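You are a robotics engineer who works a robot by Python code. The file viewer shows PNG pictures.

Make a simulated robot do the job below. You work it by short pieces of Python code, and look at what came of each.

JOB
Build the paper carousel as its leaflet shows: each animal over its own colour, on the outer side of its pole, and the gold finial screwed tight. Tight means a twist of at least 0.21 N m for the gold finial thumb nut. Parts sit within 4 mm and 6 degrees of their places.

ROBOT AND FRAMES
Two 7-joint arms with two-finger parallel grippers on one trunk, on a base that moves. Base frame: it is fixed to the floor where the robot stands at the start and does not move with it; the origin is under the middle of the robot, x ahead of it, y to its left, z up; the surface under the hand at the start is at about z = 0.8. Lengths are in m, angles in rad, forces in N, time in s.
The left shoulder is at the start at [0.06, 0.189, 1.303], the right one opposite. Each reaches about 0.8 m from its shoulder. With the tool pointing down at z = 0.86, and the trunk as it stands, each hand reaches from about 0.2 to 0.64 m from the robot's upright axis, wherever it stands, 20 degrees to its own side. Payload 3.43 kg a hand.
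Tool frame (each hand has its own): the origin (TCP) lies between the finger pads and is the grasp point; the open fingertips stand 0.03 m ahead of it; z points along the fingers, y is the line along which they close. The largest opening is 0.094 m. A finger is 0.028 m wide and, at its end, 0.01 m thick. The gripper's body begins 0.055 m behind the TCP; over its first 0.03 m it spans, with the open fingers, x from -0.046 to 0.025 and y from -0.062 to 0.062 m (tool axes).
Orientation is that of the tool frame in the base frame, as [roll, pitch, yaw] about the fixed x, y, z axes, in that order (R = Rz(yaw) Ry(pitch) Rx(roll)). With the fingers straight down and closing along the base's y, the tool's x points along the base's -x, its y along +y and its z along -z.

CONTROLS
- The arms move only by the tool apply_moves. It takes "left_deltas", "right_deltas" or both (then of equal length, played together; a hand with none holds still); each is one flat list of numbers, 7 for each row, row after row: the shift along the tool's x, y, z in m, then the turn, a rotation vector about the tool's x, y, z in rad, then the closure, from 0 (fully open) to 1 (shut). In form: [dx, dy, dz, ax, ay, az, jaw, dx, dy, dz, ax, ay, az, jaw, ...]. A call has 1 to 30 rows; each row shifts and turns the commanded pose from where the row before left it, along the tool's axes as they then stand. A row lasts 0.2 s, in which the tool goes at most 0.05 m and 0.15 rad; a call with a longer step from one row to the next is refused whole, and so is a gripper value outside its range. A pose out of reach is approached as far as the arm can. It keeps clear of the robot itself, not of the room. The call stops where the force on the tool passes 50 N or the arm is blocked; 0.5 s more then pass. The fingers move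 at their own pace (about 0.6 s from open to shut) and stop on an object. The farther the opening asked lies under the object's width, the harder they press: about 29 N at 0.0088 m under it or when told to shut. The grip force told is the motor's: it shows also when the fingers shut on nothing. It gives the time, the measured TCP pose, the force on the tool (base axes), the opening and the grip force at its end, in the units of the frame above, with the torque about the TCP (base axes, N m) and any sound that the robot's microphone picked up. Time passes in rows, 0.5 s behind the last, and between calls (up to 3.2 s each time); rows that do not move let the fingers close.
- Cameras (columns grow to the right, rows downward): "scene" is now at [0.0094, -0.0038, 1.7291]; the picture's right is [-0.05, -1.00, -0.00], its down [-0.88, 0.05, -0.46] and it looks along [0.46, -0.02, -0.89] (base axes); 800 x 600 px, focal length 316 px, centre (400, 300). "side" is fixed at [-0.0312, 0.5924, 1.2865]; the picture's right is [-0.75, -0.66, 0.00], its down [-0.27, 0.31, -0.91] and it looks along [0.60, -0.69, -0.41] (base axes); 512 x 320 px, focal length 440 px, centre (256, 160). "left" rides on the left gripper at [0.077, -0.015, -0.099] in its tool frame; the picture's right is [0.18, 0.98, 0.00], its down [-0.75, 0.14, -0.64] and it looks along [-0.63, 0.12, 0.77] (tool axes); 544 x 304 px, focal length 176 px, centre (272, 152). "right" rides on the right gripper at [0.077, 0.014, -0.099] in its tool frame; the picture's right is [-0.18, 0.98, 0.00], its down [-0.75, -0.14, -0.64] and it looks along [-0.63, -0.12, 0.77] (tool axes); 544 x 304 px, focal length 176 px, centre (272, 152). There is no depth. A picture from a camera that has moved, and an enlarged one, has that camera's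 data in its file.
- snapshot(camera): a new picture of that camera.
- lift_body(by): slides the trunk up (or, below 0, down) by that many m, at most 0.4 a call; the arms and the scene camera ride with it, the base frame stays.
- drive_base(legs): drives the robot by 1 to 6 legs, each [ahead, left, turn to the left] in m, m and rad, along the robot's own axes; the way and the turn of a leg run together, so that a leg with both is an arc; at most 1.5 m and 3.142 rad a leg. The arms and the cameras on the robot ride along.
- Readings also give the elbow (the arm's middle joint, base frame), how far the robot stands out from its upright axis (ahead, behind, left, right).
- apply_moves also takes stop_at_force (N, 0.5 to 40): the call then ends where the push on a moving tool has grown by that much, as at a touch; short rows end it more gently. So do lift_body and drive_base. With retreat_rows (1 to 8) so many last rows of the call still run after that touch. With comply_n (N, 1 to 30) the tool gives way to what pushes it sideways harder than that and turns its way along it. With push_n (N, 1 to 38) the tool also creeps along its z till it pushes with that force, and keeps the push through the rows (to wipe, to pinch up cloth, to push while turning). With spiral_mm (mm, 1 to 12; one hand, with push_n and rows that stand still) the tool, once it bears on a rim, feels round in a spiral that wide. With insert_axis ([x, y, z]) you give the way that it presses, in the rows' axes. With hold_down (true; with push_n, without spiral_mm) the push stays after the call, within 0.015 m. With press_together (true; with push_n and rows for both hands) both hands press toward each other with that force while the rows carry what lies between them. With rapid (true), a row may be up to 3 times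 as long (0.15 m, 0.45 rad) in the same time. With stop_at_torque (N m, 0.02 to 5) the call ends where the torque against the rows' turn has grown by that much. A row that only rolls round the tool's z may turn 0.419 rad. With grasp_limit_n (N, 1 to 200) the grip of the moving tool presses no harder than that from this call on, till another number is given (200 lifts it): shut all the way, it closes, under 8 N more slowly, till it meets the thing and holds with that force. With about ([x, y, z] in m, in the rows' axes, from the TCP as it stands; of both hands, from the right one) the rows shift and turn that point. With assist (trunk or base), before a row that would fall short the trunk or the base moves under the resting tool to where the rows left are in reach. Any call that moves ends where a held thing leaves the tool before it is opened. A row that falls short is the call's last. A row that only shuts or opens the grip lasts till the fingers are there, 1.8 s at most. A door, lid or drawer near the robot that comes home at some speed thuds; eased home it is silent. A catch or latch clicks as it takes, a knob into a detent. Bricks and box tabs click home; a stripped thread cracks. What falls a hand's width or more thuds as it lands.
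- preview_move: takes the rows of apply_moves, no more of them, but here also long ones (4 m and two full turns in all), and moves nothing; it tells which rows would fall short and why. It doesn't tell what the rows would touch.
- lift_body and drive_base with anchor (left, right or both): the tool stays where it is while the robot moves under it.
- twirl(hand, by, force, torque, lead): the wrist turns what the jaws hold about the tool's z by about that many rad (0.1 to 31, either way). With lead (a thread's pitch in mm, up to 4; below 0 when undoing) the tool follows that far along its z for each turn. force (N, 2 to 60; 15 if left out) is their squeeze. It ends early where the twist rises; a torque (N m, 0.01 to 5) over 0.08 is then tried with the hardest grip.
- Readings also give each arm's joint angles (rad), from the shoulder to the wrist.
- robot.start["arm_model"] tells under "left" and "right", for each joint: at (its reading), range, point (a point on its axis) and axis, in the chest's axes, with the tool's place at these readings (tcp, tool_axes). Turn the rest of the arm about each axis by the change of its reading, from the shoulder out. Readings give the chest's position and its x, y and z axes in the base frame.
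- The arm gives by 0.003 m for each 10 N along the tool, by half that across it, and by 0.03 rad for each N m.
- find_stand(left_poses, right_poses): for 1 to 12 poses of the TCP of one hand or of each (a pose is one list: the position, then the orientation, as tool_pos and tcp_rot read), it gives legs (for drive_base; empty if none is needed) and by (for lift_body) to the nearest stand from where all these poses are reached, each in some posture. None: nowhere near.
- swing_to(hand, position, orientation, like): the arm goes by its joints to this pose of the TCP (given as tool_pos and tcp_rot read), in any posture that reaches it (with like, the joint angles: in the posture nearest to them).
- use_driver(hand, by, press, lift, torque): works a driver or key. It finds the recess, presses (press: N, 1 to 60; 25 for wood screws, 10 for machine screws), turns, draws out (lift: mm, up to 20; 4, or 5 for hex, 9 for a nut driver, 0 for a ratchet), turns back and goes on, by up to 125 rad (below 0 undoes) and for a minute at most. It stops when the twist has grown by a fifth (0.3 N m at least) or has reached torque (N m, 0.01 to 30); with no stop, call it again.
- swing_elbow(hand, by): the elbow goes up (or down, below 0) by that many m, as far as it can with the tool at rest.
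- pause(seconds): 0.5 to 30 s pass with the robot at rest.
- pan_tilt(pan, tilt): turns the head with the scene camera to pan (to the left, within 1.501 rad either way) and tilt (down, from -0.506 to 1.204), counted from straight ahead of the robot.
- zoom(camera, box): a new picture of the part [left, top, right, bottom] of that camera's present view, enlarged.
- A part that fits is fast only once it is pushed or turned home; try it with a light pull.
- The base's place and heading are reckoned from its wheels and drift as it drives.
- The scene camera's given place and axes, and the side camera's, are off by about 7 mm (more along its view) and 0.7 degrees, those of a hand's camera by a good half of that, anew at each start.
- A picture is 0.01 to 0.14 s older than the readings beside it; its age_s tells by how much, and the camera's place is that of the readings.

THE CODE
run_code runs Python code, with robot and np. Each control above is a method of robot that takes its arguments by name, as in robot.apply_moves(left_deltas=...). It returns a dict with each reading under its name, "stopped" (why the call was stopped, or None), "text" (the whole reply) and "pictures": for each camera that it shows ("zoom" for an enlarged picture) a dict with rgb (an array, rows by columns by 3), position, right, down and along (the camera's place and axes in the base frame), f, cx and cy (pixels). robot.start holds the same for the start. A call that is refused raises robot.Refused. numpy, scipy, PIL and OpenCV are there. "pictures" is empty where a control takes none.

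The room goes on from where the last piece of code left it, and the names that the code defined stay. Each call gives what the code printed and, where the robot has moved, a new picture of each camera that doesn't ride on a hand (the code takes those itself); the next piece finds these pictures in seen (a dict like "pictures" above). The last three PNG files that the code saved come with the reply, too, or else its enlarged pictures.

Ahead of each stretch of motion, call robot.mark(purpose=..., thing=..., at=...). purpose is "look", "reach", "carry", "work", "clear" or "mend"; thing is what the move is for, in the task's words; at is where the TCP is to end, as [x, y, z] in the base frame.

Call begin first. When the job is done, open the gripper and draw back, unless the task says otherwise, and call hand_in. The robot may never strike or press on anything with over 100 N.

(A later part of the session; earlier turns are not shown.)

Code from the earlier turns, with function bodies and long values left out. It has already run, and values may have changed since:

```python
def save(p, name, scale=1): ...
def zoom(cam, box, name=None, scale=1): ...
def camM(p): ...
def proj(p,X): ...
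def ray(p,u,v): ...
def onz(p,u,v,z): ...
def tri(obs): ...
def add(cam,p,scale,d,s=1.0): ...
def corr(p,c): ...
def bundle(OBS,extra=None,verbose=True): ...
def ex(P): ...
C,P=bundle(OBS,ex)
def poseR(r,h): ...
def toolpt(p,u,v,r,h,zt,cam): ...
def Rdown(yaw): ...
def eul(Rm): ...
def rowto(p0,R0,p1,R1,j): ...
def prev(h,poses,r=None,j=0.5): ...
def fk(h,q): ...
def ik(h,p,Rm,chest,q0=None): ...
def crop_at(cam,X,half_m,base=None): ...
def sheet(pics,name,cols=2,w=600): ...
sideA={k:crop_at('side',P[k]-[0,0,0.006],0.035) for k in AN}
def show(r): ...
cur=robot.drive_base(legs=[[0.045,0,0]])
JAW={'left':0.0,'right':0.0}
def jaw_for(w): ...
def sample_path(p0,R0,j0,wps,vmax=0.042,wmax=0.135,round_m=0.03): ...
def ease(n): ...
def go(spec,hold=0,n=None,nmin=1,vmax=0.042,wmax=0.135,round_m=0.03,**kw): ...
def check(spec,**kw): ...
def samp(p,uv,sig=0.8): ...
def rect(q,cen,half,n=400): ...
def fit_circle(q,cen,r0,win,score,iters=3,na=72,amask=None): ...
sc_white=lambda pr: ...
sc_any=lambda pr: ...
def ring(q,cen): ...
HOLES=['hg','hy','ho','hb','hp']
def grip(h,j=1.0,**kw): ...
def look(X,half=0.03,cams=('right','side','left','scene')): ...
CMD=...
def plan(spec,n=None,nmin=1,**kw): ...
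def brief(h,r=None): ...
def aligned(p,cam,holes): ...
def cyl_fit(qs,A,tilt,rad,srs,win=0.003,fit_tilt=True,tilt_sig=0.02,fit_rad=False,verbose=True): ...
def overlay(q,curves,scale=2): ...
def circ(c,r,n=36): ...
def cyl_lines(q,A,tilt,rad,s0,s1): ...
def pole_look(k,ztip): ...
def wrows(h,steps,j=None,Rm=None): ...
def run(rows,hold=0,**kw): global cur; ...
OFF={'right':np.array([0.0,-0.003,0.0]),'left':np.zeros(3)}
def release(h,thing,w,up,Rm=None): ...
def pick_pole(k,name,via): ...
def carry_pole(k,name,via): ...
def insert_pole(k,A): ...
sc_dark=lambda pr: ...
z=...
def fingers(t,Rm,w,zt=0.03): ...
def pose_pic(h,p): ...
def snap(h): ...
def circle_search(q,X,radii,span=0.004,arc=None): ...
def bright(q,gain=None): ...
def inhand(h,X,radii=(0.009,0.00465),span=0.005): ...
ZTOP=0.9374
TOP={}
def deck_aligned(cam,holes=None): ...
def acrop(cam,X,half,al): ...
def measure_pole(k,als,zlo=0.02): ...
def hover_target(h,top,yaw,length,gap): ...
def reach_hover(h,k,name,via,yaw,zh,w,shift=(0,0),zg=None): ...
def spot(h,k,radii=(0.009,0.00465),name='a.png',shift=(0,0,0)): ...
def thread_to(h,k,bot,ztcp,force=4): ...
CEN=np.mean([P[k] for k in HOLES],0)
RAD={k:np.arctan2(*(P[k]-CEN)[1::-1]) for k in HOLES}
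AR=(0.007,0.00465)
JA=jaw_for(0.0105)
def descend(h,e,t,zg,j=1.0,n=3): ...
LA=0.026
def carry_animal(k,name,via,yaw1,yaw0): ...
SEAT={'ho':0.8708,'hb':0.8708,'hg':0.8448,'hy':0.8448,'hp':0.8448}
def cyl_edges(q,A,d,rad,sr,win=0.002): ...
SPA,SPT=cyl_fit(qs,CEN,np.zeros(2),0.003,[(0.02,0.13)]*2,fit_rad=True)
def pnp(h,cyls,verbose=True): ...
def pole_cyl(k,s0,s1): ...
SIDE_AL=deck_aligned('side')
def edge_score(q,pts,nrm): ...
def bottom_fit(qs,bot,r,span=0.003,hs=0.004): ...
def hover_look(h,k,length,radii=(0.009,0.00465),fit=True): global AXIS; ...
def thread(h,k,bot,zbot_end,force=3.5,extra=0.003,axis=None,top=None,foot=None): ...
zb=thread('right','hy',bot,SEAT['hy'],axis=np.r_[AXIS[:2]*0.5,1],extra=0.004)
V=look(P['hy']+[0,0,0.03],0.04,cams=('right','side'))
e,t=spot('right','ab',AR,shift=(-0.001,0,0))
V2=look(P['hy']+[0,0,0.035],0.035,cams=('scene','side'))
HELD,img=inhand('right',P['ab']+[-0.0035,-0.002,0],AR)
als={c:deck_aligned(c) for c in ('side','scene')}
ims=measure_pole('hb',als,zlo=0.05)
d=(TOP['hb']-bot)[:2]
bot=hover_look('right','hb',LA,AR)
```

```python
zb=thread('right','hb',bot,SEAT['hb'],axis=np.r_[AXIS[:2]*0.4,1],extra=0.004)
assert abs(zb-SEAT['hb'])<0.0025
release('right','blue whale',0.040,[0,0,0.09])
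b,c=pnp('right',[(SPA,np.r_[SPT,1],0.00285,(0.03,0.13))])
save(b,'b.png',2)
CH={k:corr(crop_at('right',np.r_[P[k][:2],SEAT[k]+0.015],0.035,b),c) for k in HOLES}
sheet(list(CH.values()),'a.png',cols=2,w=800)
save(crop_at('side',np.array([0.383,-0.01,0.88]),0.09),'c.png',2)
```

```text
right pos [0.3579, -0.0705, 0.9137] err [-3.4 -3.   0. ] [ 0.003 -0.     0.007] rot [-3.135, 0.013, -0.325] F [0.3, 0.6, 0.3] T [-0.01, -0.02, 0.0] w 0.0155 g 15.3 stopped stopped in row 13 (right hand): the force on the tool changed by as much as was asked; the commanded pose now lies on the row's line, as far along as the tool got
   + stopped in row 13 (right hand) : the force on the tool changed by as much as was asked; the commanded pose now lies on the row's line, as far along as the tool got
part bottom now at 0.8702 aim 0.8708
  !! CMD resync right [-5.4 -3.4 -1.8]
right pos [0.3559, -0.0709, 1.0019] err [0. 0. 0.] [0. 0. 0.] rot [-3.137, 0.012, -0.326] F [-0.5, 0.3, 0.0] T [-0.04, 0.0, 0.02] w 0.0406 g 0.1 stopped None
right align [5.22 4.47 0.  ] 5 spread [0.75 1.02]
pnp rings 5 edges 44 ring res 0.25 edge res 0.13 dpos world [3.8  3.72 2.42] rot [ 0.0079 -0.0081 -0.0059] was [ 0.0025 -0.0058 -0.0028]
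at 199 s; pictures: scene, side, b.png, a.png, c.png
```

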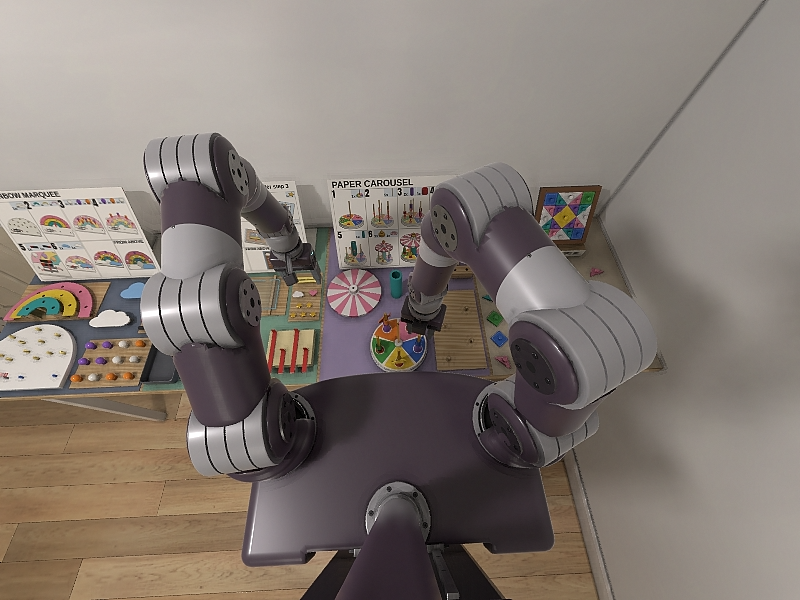

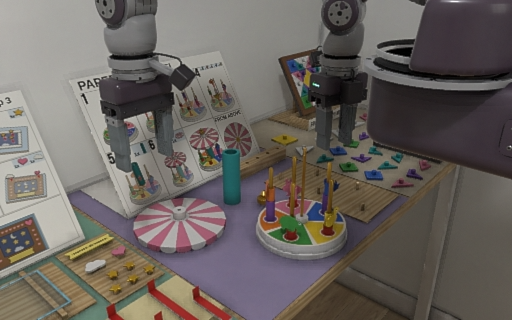

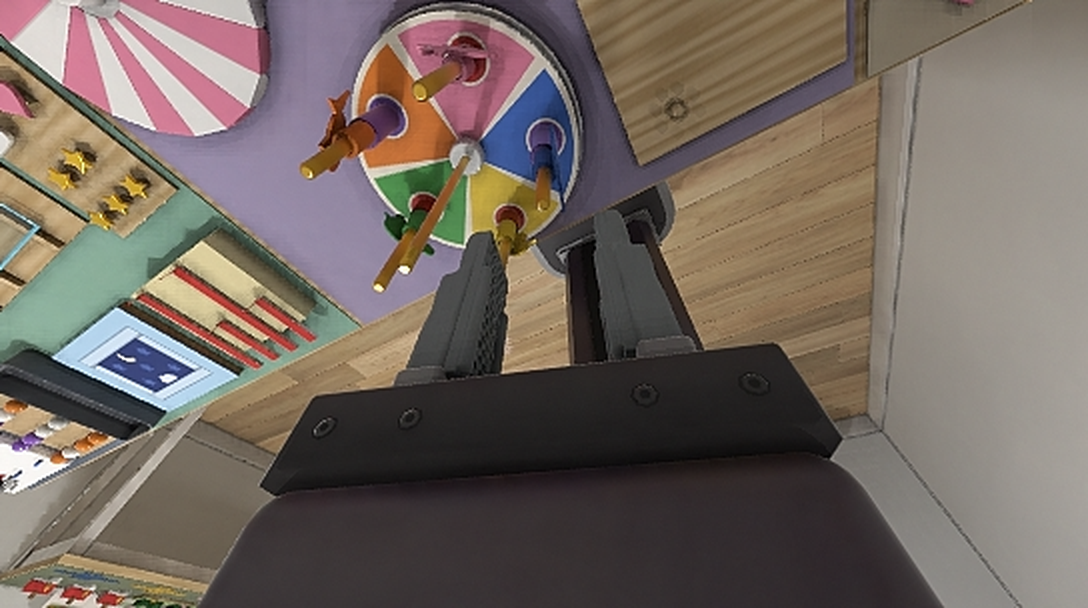

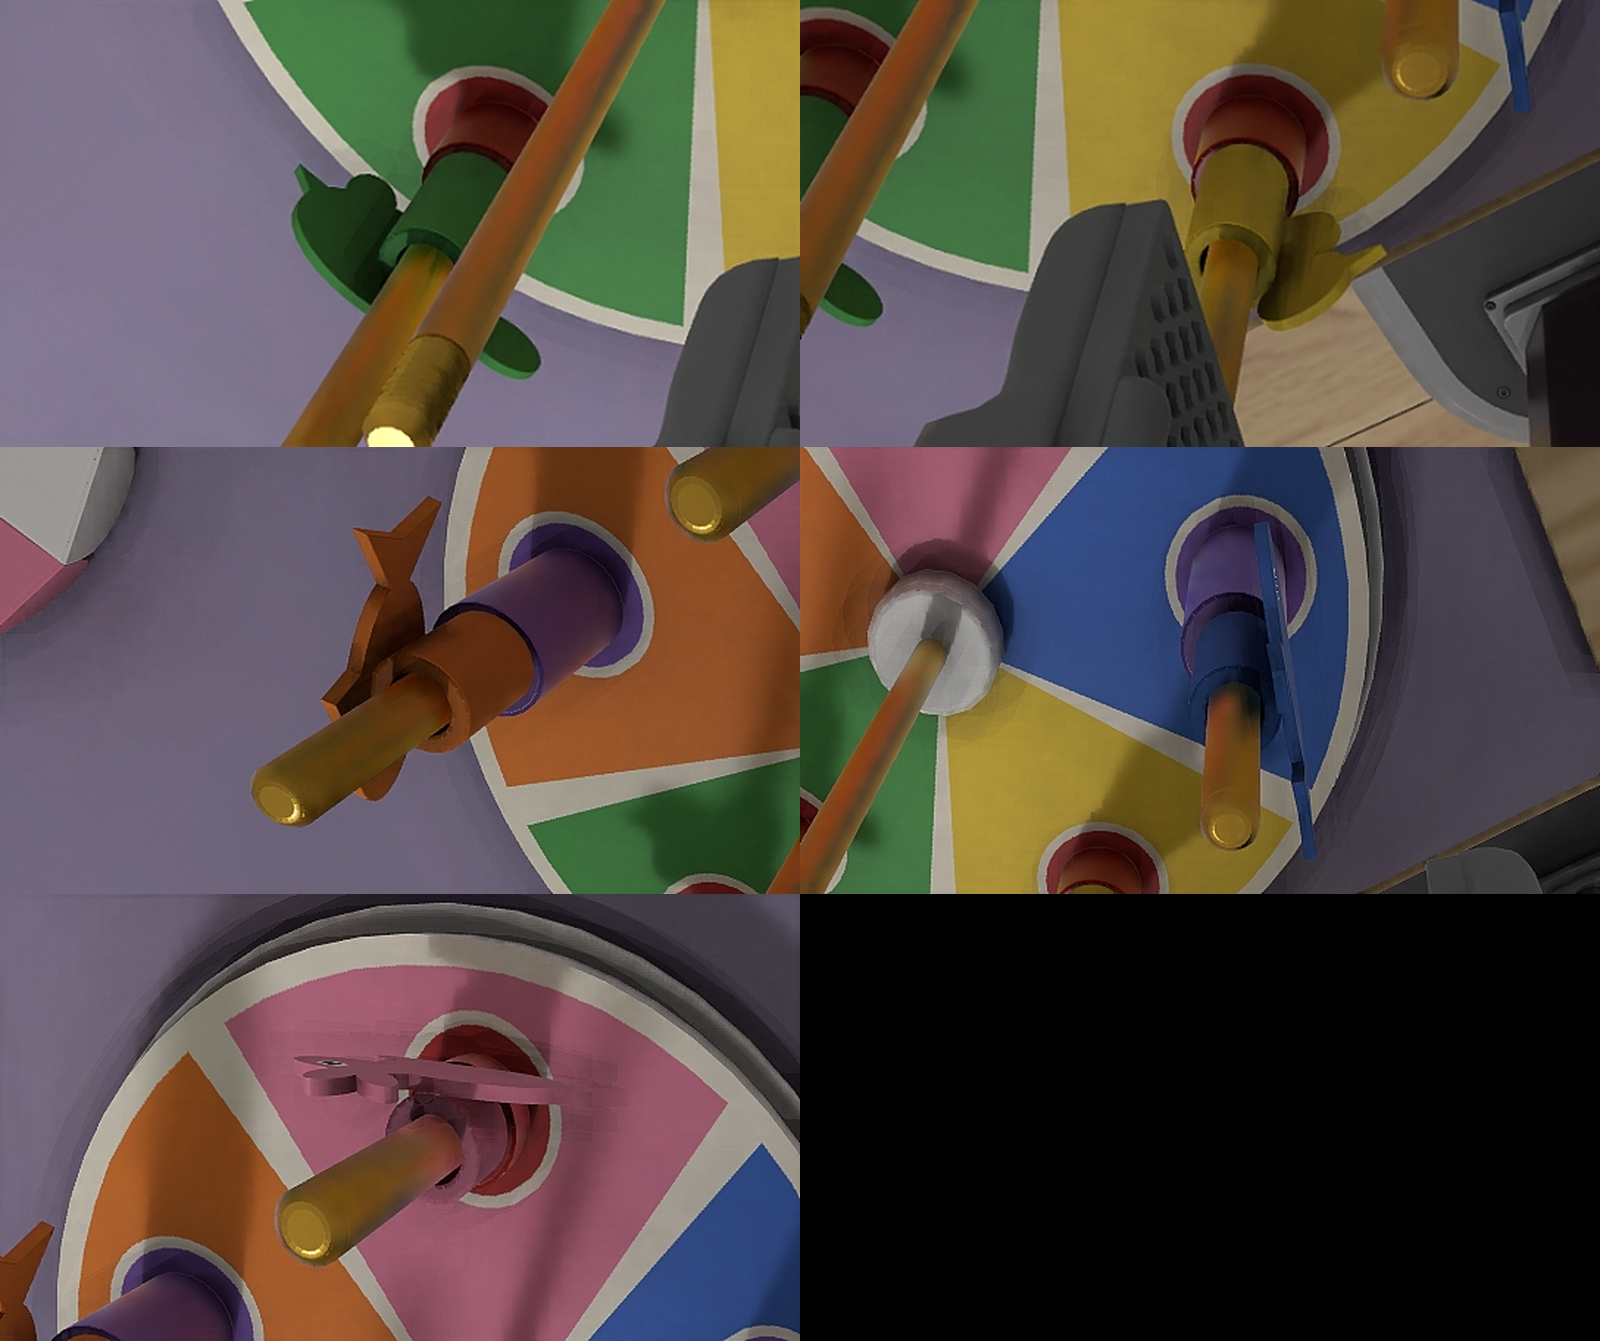

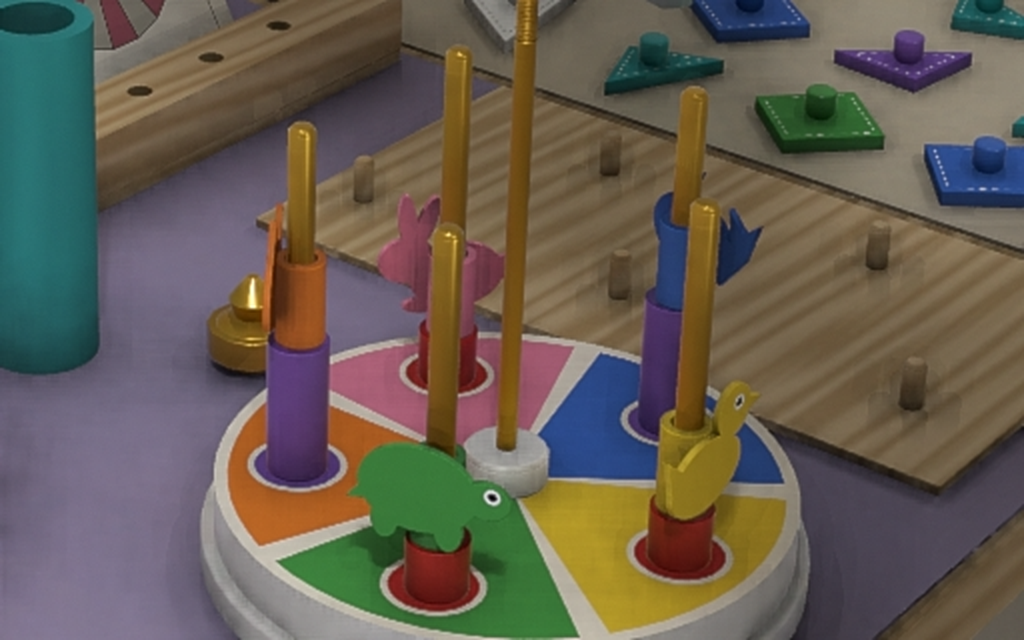

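```python
def plate_pt(k,u,v):
    q=corr(sideA[k],C['side']); d=ray(q,u*512/600,v*512/600); o=q['position']
    X=o+d*((P[k][0]-0.0085-(0.001 if k=='ao' else 0))-o[0])/d[0]; return X[1]-P[k][1],X[2]-(0.8319-0.026)
F={'ap':[(410,168),(258,265)],'ay':[(413,124),(272,205)],'ag':[(414,155),(267,282)],'ao':[(407,153),(286,188)],'ab':[(402,162),(286,190)]}
FH={k:[plate_pt(k,*uv) for uv in v] for k,v in F.items()}; print({k:np.round(np.array(v)*1000,1).tolist() for k,v in FH.items()})
def heading(q,sc,k,a,nose,tail):
    n=onz(q,nose[0]*sc,nose[1]*sc,SEAT[k]+FH[a][0][1]); t_=onz(q,tail[0]*sc,tail[1]*sc,SEAT[k]+FH[a][1][1])
    d=n-t_; nrm=np.arctan2(d[1],d[0])-np.pi/2
    print(k,'heading error deg',round(np.degrees((nrm-RAD[k]+np.pi)%(2*np.pi)-np.pi),1),'length',round(np.linalg.norm(d[:2])*1000,1),'out',round(((n+t_)/2-P[k])[:2]@[np.cos(RAD[k]),np.sin(RAD[k])]*1000,1))
s=544/800
heading(CH['hg'],s,'hg','ag',(541,365),(298,168))
heading(CH['ho'],s,'ho','ao',(375,353),(355,83))
heading(CH['hb'],s,'hb','ab',(462,76),(510,410))
heading(CH['hp'],s,'hp','ap',(297,164),(585,201))
heading(corr(V2['scene'],C['scene']),800/700,'hy','ay',(466,278),(238,287))
for k,uv in {'ho':(279,355),'hb':(430,383),'hp':(306,336)}.items():
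    print(k,'top off',np.round((onz(CH[k],uv[0]*s,uv[1]*s,ZTOP)-P[k])[:2]*1000,1))
als={c:deck_aligned(c) for c in ('side','scene')}
for k in ('hg','hy','ho'): measure_pole(k,als,zlo=0.07)
```

```text
{'ap': [[-22.6, 18.4], [23.1, 15.3]], 'ay': [[-24.3, 27.2], [22.5, 27.2]], 'ag': [[-25.7, 19.6], [22.8, 12.2]], 'ao': [[-22.9, 21.5], [24.5, 32.4]], 'ab': [[-23.7, 18.4], [23.5, 32.7]]}
hg heading error deg 0.9 length 45.9 out 7.6
ho heading error deg 1.3 length 44.6 out 7.3
hb heading error deg -0.1 length 45.9 out 7.8
hp heading error deg 1.0 length 43.4 out 7.9
hy heading error deg 0.4 length 45.6 out 6.8
ho top off [-0.2  0.2]
hb top off [-0.7  0.9]
hp top off [-0.4  0.4]
side align [ 0.6  -0.23  0.  ] 4 spread [0.19 0.32]
scene align [0.22 0.2  0.  ] 4 spread [0.19 0.25]
  inliers [60, 80] resid [0.02, -0.0] rad 3.99
hg foot [-0.7 -0.5] top [ 0.  -0.3]
  inliers [77, 80] resid [0.0, -0.01] rad 4.01
hy foot [0.7 0.3] top [ 0.7 -0.1]
  inliers [75, 68] resid [-0.0, -0.01] rad 3.93
ho foot [-0.5 -0.4] top [ 0.4 -0. ]
at 199 s; pictures: 893_zoom.png, 894_zoom.png, 895_zoom.png
```

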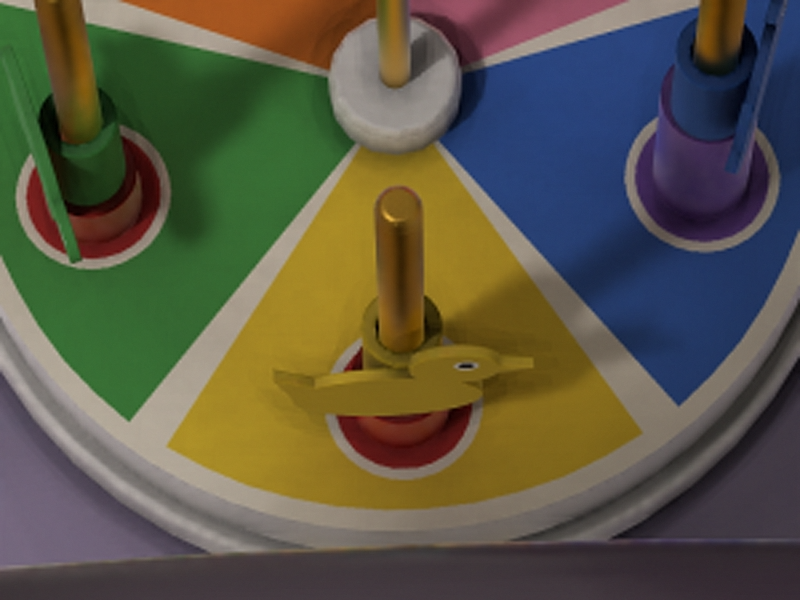

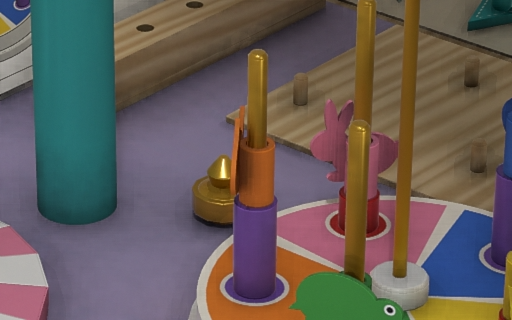

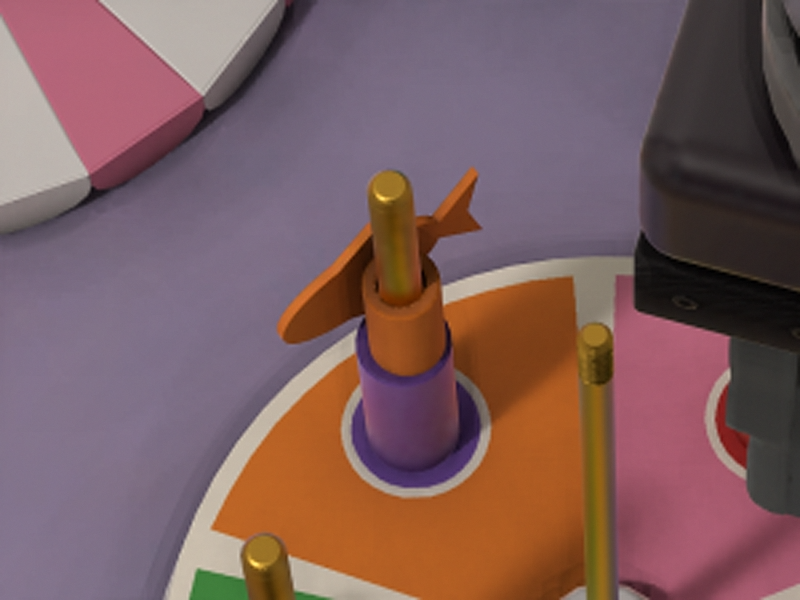

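```python
CMD['right']=(CMD['right'][0]+[0.0029,0.0021,0.0013],CMD['right'][1])
CMD['left']=(CMD['left'][0]+[-0.0016,-0.0018,0],CMD['left'][1])
OFF['right']=np.array([-0.002,-0.0028,-0.001]); OFF['left']=np.array([-0.0013,-0.0028,0])
CR=(0.019,0.013)
g=np.r_[P['col'][:2]+OFF['right'][:2],0.968]
robot.mark(purpose='reach',thing='teal column',at=[float(g[0]),float(g[1]),0.922])
go({'right':[([0.45,-0.09,1.01],Rdown(2.3),jaw_for(0.045)),(g+[0,0,0.03],Rdown(np.pi/2),jaw_for(0.064)),(g,Rdown(np.pi/2),jaw_for(0.064))]},round_m=0.025,vmax=0.038)
q=corr(crop_at('right',P['col'],0.03),C['right'])
print(fit_circle(q,P['col']+[-0.004,-0.002,0],0.019,0.003,sc_any)); print(fit_circle(q,P['col']+[-0.004,-0.002,0],0.013,0.003,sc_any))
e,t=spot('right','col',CR)
V2=look(P['hb']+[0,0,0.05],0.035,cams=('scene',)); 
sheet([V2['scene'],crop_at('side',CEN+[0,0,0.008],0.02),crop_at('side',P['can']-[0,0,0.01],0.03),crop_at('scene',P['can']-[0,0,0.01],0.025)],'b.png',w=700)
```

```text
right pos [0.5668, -0.0138, 0.9661] err [-0.2 -0.6 -1.9] [ 0.003  0.004 -0.005] rot [3.138, 0.003, -1.576] F [-0.8, -0.4, -0.4] T [0.02, 0.01, 0.03] w 0.0644 g 0.1 stopped None
(array([ 0.56621389, -0.01214557,  0.92046182]), np.float64(0.018761426591776258), np.float64(0.7777777777777778))
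(array([ 0.56622556, -0.01210451,  0.92046182]), np.float64(0.012982340291042551), np.float64(0.9861111111111112))
seen [ 0.5661 -0.0122  0.9205] 1.34 tcp [ 0.568  -0.014   0.9675] to go mm [-0.2  1.8]
at 202 s; pictures: scene, side, a.png, b.png
```

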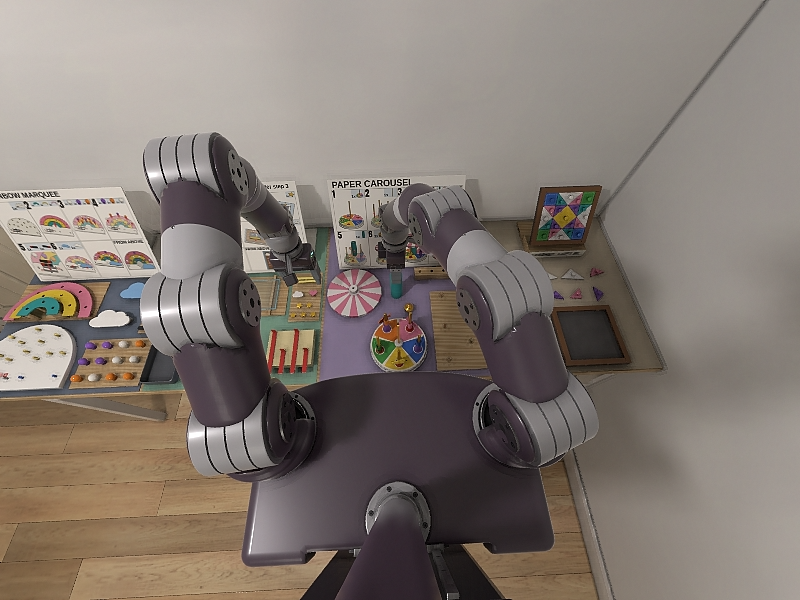

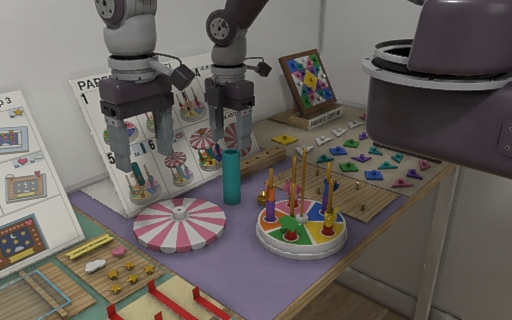

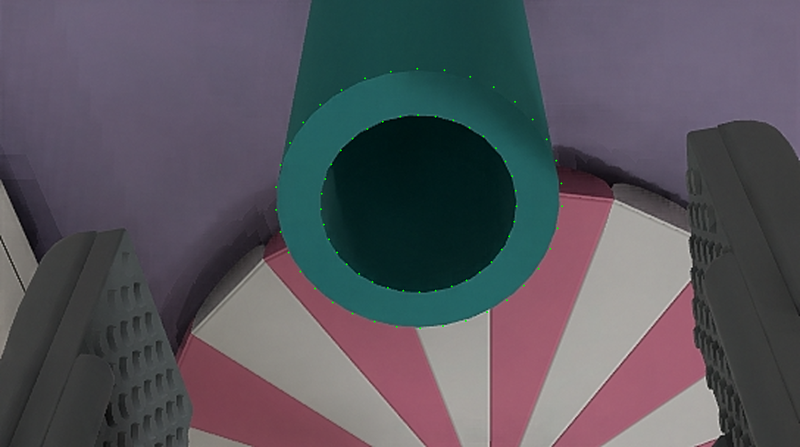

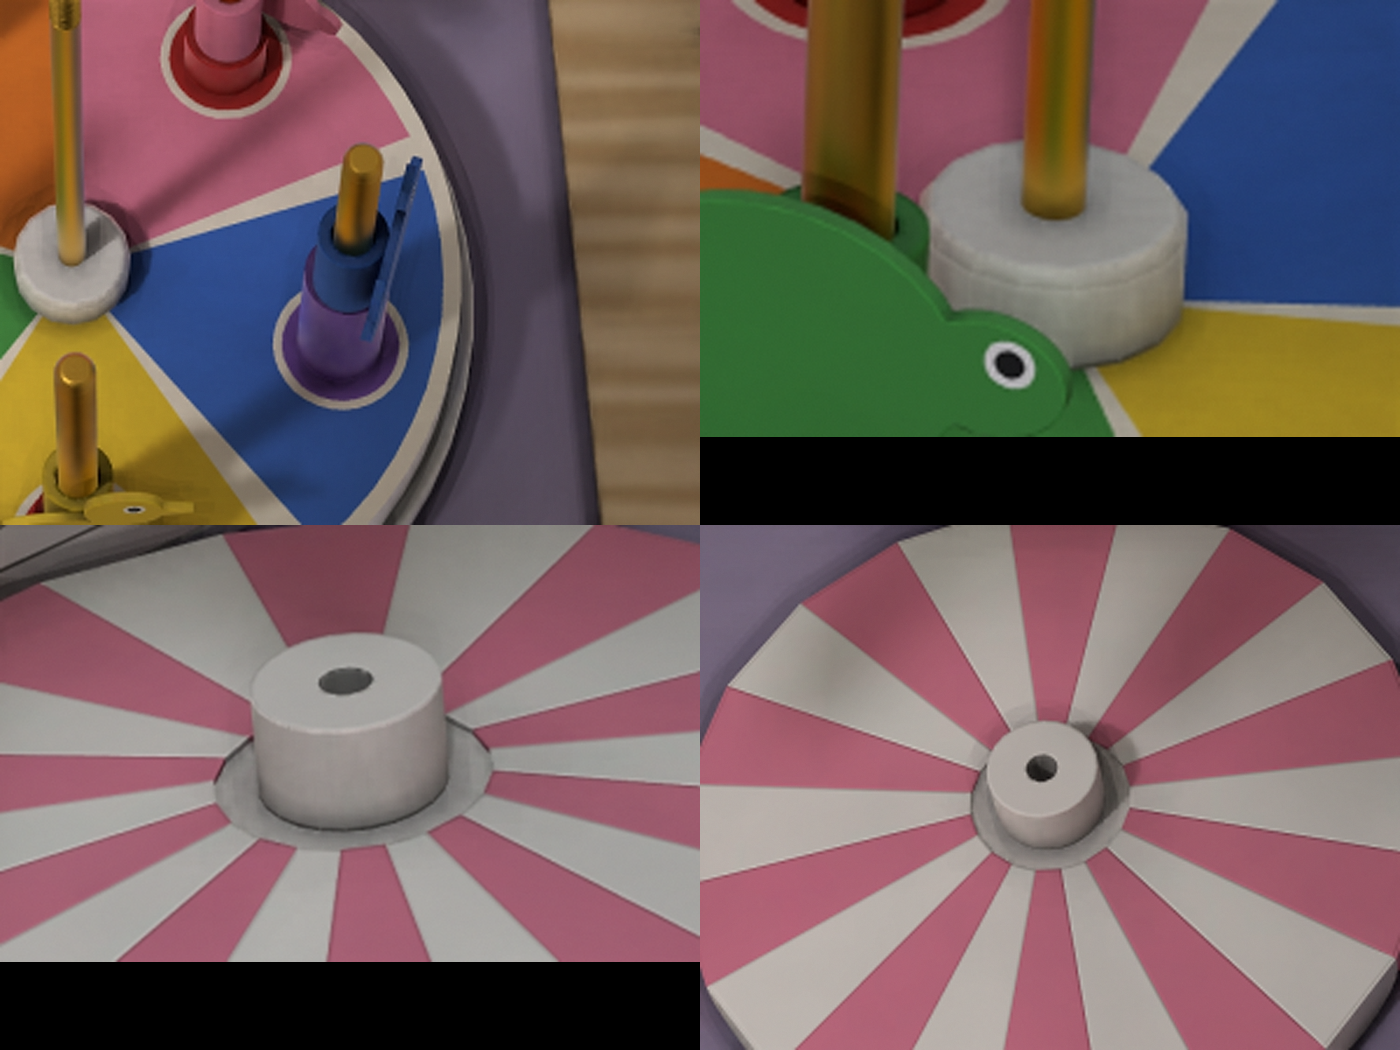

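```python
CR=(0.0188,0.013); LC=0.9205-0.8024
descend('right',e,t,0.918,jaw_for(0.030),n=4)
assert 0.033<cur['right_gripper_width']<0.04
HELD,img=inhand('right',P['col']+[-0.003,-0.002,0],CR); sheet([img],'b.png',cols=1,w=600)
SPTOP=np.r_[SPA[:2],0.98]
g,Rm=hover_target('right',SPTOP,np.pi/2,LC,0.008); p,_=CMD['right']; print(g)
spec={'right':[([p[0],p[1],1.0],Rm,JAW['right']),([0.52,g[1],g[2]+0.008],Rm,JAW['right']),(g+[0,0,0.008],Rm,JAW['right']),(g,Rm,JAW['right'])]}
check(spec,round_m=0.025,vmax=0.034)
prev_rows=plan(spec,round_m=0.025,vmax=0.034)['right']+[[0,0,0.04,0,0,0,JAW['right']]]*4
print(robot.preview_move(right_deltas=[float(x) for r_ in prev_rows for x in r_])['text'])
```

```text
right pos [0.5653, -0.0115, 0.919] err [-1.5 -0.2  0.5] [ 0.002 -0.003 -0.003] rot [-3.139, 0.002, -1.574] F [-0.03, -0.08, -0.16] T [-0.02, 0.01, 0.03] w 0.0348 g 14.7 stopped None
top centre [ 0.564  -0.0095  0.9205] score 1.235 in tool [-1.6  1.6 -1.8]
[ 0.38126986 -0.01455196  1.10326307]
12 rows: every row is in reach
every row is in reach
at 204 s; pictures: scene, side, b.png
```

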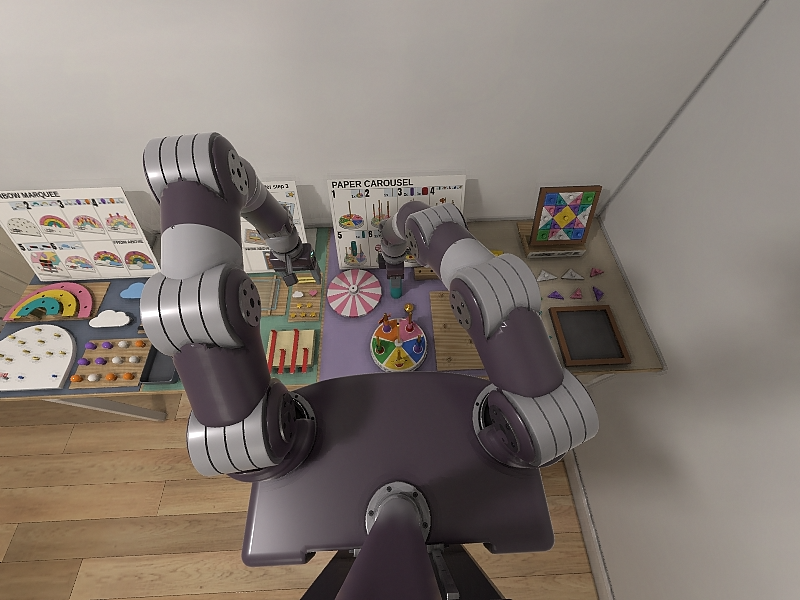

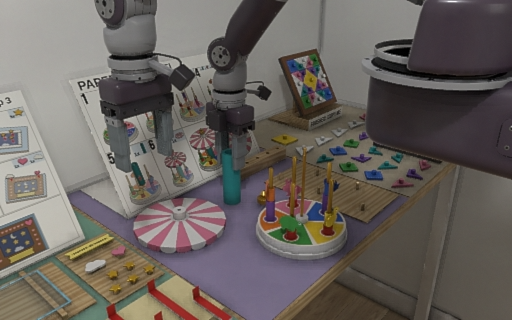

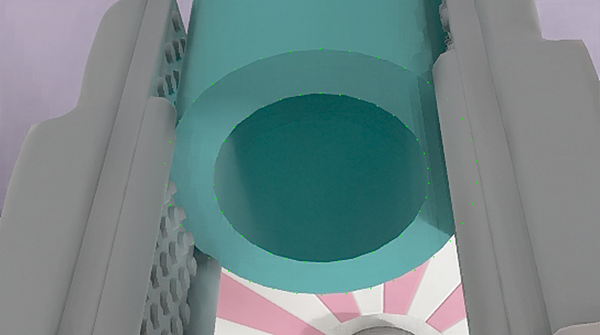

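```python
robot.mark(purpose='carry',thing='teal column',at=[float(g[0]),float(g[1]),0.944])
go(spec,round_m=0.025,vmax=0.034)
def col_look(zguess=None,span=0.004):
    h='right'; b,c=pnp(h,[pole_cyl('hb',0.075,0.105),pole_cyl('hp',0.05,0.105)])
    q0=corr(b,c); v=camM(q0).T@HELD['c']; top=q0['position']+v; bot=top+pose_pic(h,b)[1][:,2]*LC
    q=corr(crop_at(h,bot+[0,0,0.02],0.04,b),c); qs_=acrop('side',bot+[0,0,0.01],0.04,SIDE_AL)
    print('model bottom - axis',np.round((bot-SPA)*1000,2))
    bot,s=bottom_fit([q,qs_],bot,CR[0],span=span,hs=0.015); print('fitted bottom - axis',np.round((bot-SPA)*1000,2),round(s,2),'axis',np.round((top-bot)/LC,3))
    sheet([overlay(qq,[(circ(bot,CR[0],72),(255,255,0)),(circ(np.r_[SPA[:2],0.8388],0.012),(255,0,0)),(circ(SPTOP,0.002,12),(255,0,0))]) for qq in (bright(q),qs_)],'a.png',w=900)
    return bot,(top-bot)/LC
bot,ax=col_look()
```

```text
right pos [0.3805, -0.017, 1.1039] err [-0.8 -2.4  0.6] [ 0.002 -0.003 -0.003] rot [-3.139, 0.002, -1.574] F [0.3, 0.1, -0.3] T [0.01, 0.0, -0.02] w 0.0348 g 14.0 stopped None
right align [ 4.32 -0.63  0.  ] 4 spread [0.52 0.16]
pnp rings 4 edges 106 ring res 0.39 edge res 0.05 dpos world [ 6.45 -0.31  0.85] rot [ 0.0048 -0.0012 -0.0006] was [ 0.0025 -0.0058 -0.0028]
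model bottom - axis [  1.79  -5.13 160.27]
fitted bottom - axis [  1.39  -5.53 159.27] 1.34 axis [-1.000e-03  2.000e-03  1.008e+00]
at 206 s; pictures: scene, side, a.png
```

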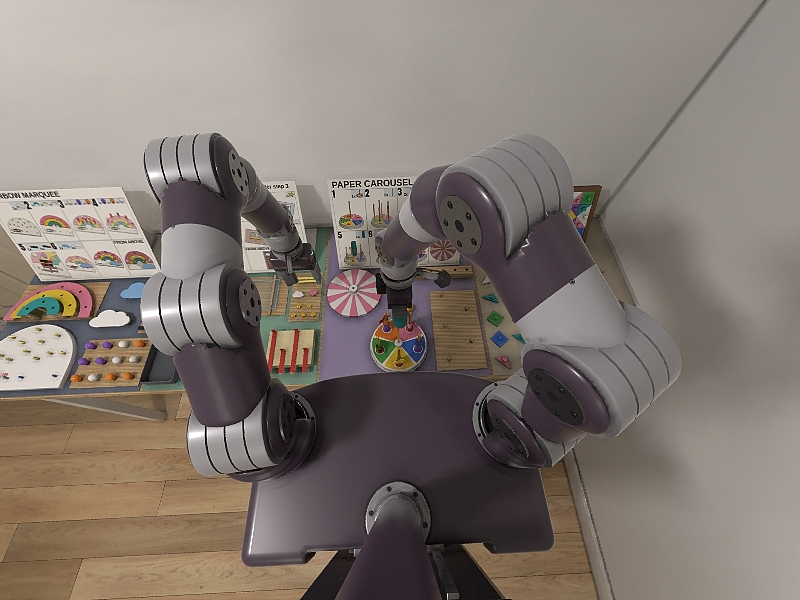

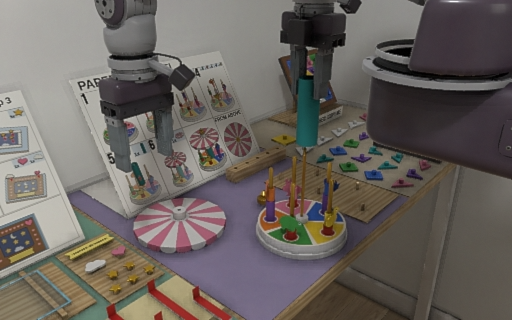

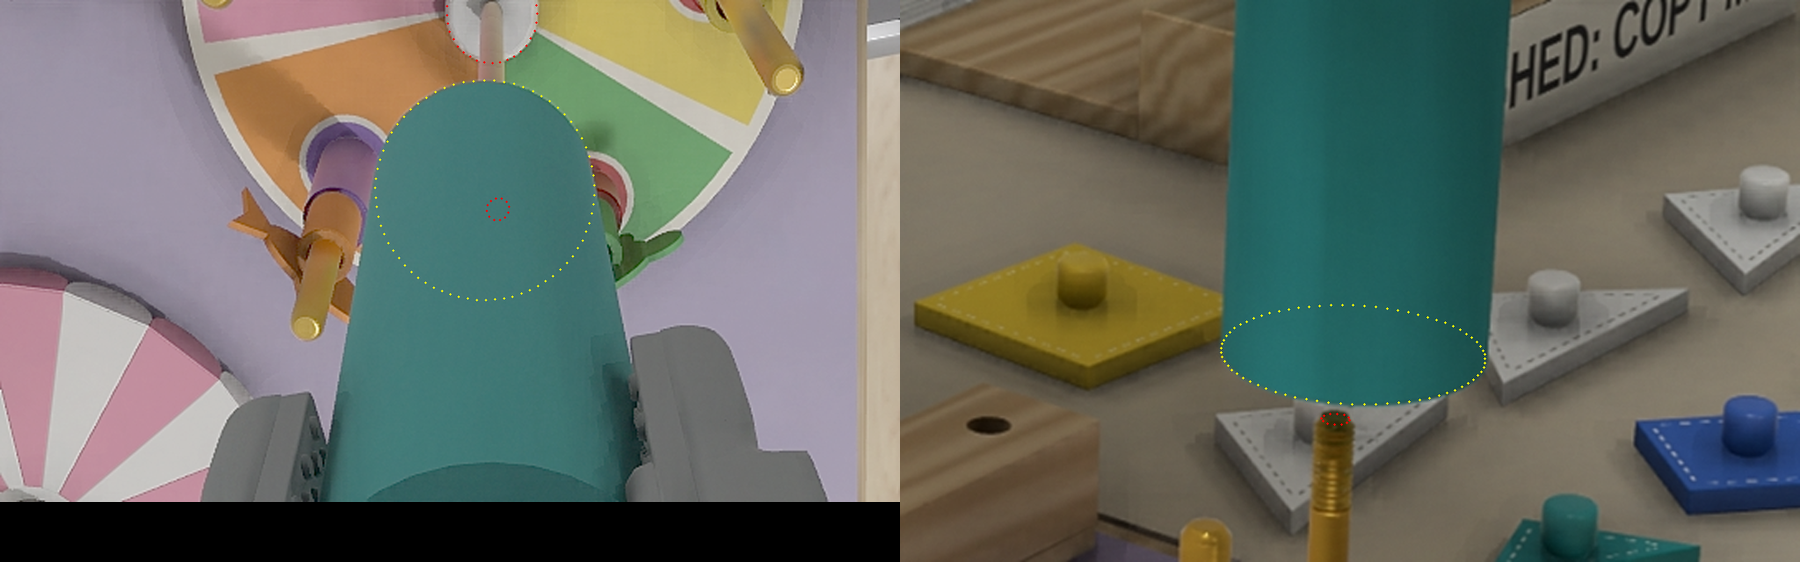

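```python
d=(SPA-bot)[:2]; p,Rm=CMD['right']; dz=0.8445-bot[2]
go({'right':[(p+np.r_[d*0.9,-0.008],Rm,JAW['right']),(p+np.r_[d*0.9,dz],Rm,JAW['right'])]},vmax=0.016,round_m=0.004)
bot,ax=col_look()
```

```text
right pos [0.3795, -0.01, 0.9601] err [-0.5 -0.4  0.4] [ 0.     0.002 -0.003] rot [3.14, 0.0, -1.574] F [0.2, -0.4, -0.7] T [0.02, 0.0, 0.01] w 0.0348 g 14.6 stopped None
right align [3.81 0.43 0.  ] 4 spread [0.41 0.4 ]
pnp rings 4 edges 118 ring res 0.32 edge res 0.06 dpos world [5.63 0.05 0.71] rot [ 0.0033  0.0012 -0.0008] was [ 0.0025 -0.0058 -0.0028]
model bottom - axis [-1.22  2.   17.19]
fitted bottom - axis [-1.62  1.7  15.49] 1.22 axis [0.002 0.004 1.014]
at 209 s; pictures: scene, side, a.png
```

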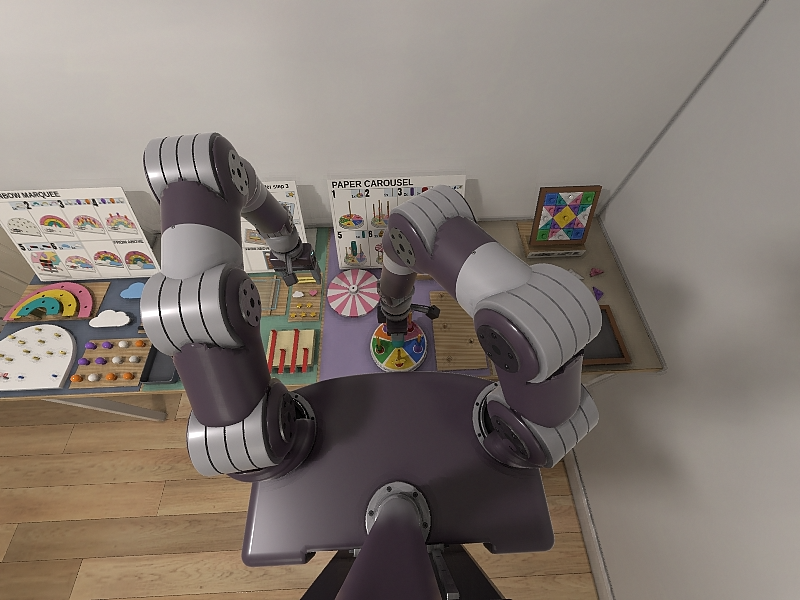

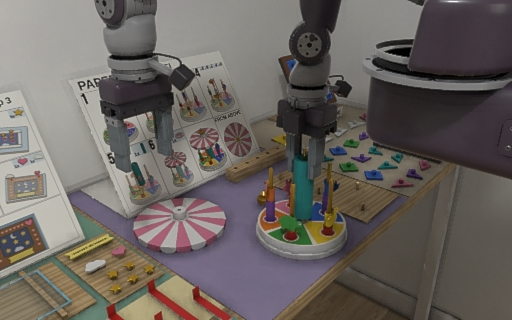

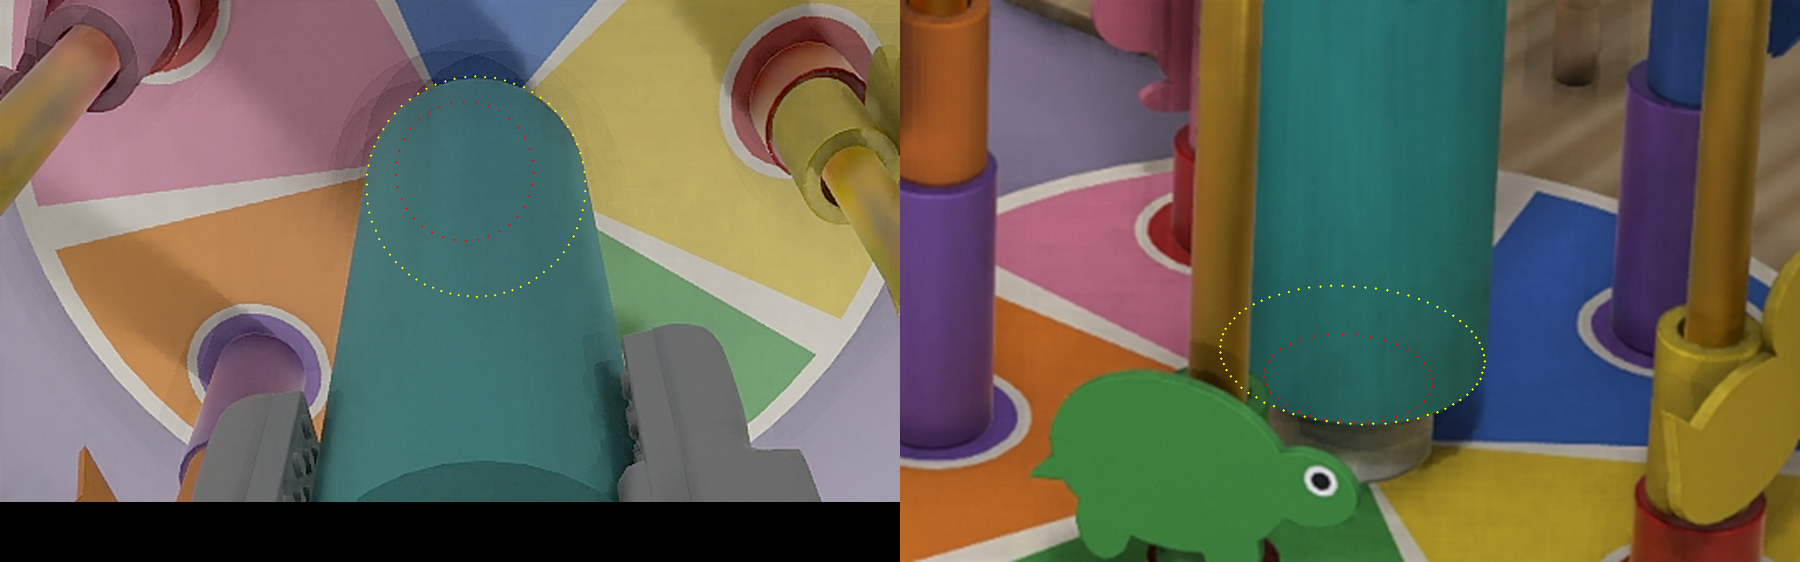

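```python
d=(SPA-bot)[:2]; z0=pose_pic('right',snap('right'))[0][2]
steps=[[d[0]*0.7,d[1]*0.7,-0.001],[d[0]*0.3,d[1]*0.3,-0.002]]+[[0,0,-0.003]]*6
run({'right':wrows('right',steps)},stop_at_force=4); brief('right')
print('bottom at',round(bot[2]-(z0-cur['right_tool_pos'][2]),4))
V=look(CEN+[0,0,0.015],0.035,cams=('right','side')); sheet(list(V.values()),'a.png',w=800)
```

```text
right pos [0.3806, -0.0109, 0.9456] err [-1.   0.4  0. ] [-0.002  0.002 -0.003] rot [3.14, -0.002, -1.574] F [0.4, -1.3, -1.1] T [-0.02, -0.01, -0.04] w 0.0348 g 14.5 stopped stopped in row 8 (right hand): the force on the tool changed by as much as was asked; the commanded pose now lies on the row's line, as far along as the tool got
   + stopped in row 8 (right hand) : the force on the tool changed by as much as was asked; the commanded pose now lies on the row's line, as far along as the tool got
bottom at 0.8283
at 211 s; pictures: scene, side, a.png
```

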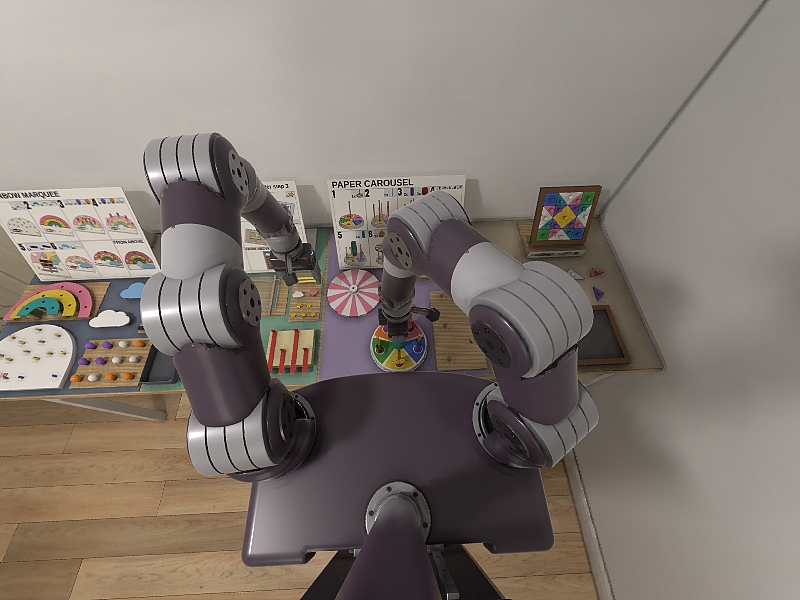

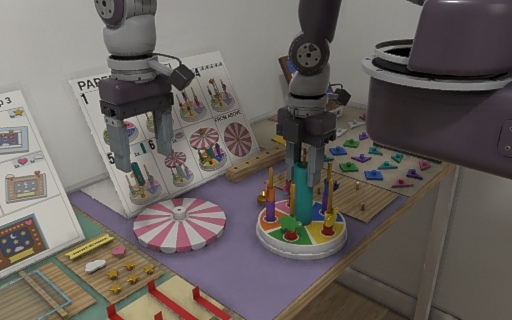

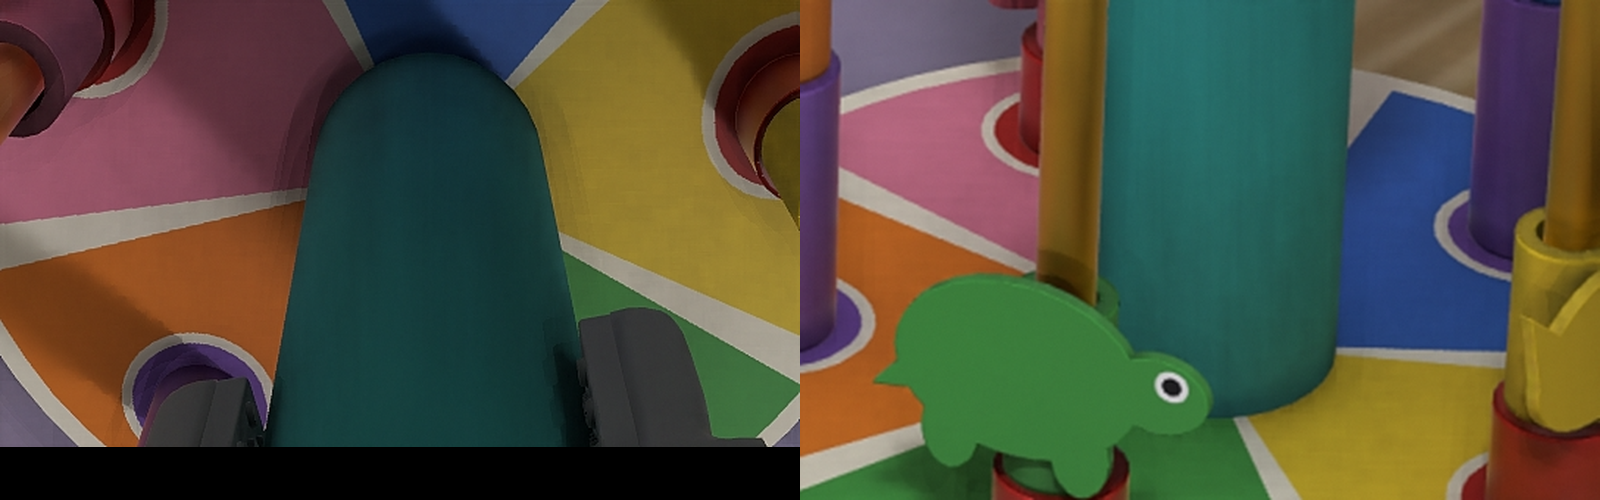

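```python
FS=acrop('side',P['fin']-[0,0,0.015],0.025,SIDE_AL)
release('right','teal column',0.054,[0,0,0.08])
P['fn']=np.r_[P['fin'][:2],0.8164]
g=np.r_[P['fin'][:2]+OFF['right'][:2],0.885]
robot.mark(purpose='reach',thing='gold finial',at=[float(g[0]),float(g[1]),0.836])
j=jaw_for(0.056)
go({'right':[([0.50,-0.05,1.025],Rdown(np.pi/2),j),(g+[0.003,0,0.06],Rdown(np.pi/2),j),(g,Rdown(np.pi/2),j)]},round_m=0.025,vmax=0.034)
FR=corr(crop_at('right',P['fn'],0.025),C['right'])
als={c:deck_aligned(c) for c in ('scene',)}
FC=acrop('scene',P['fn'],0.02,als['scene'])
sheet([FR,sideF:=corr(z,C['side']) if False else FS,FC,crop_at('side',CEN+[0,0,0.12],0.04)],'a.png',w=800)
fin0=sideA  # keep
```

```text
right pos [0.3803, -0.0104, 1.0272] err [-1.3  0.9  1.6] [-0.    -0.001 -0.003] rot [-3.141, 0.0, -1.574] F [-0.3, -0.3, 0.0] T [0.01, 0.01, 0.02] w 0.0541 g 0.1 stopped None
right pos [0.5036, -0.053, 0.8837] err [-4.5 -2.3 -1.3] [ 0.001  0.002 -0.003] rot [3.14, 0.001, -1.574] F [-0.4, -0.6, -0.4] T [-0.02, 0.0, 0.01] w 0.0559 g 0.0 stopped None
scene align [0.29 0.12 0.  ] 5 spread [0.31 0.36]
at 215 s; pictures: scene, side, a.png
```

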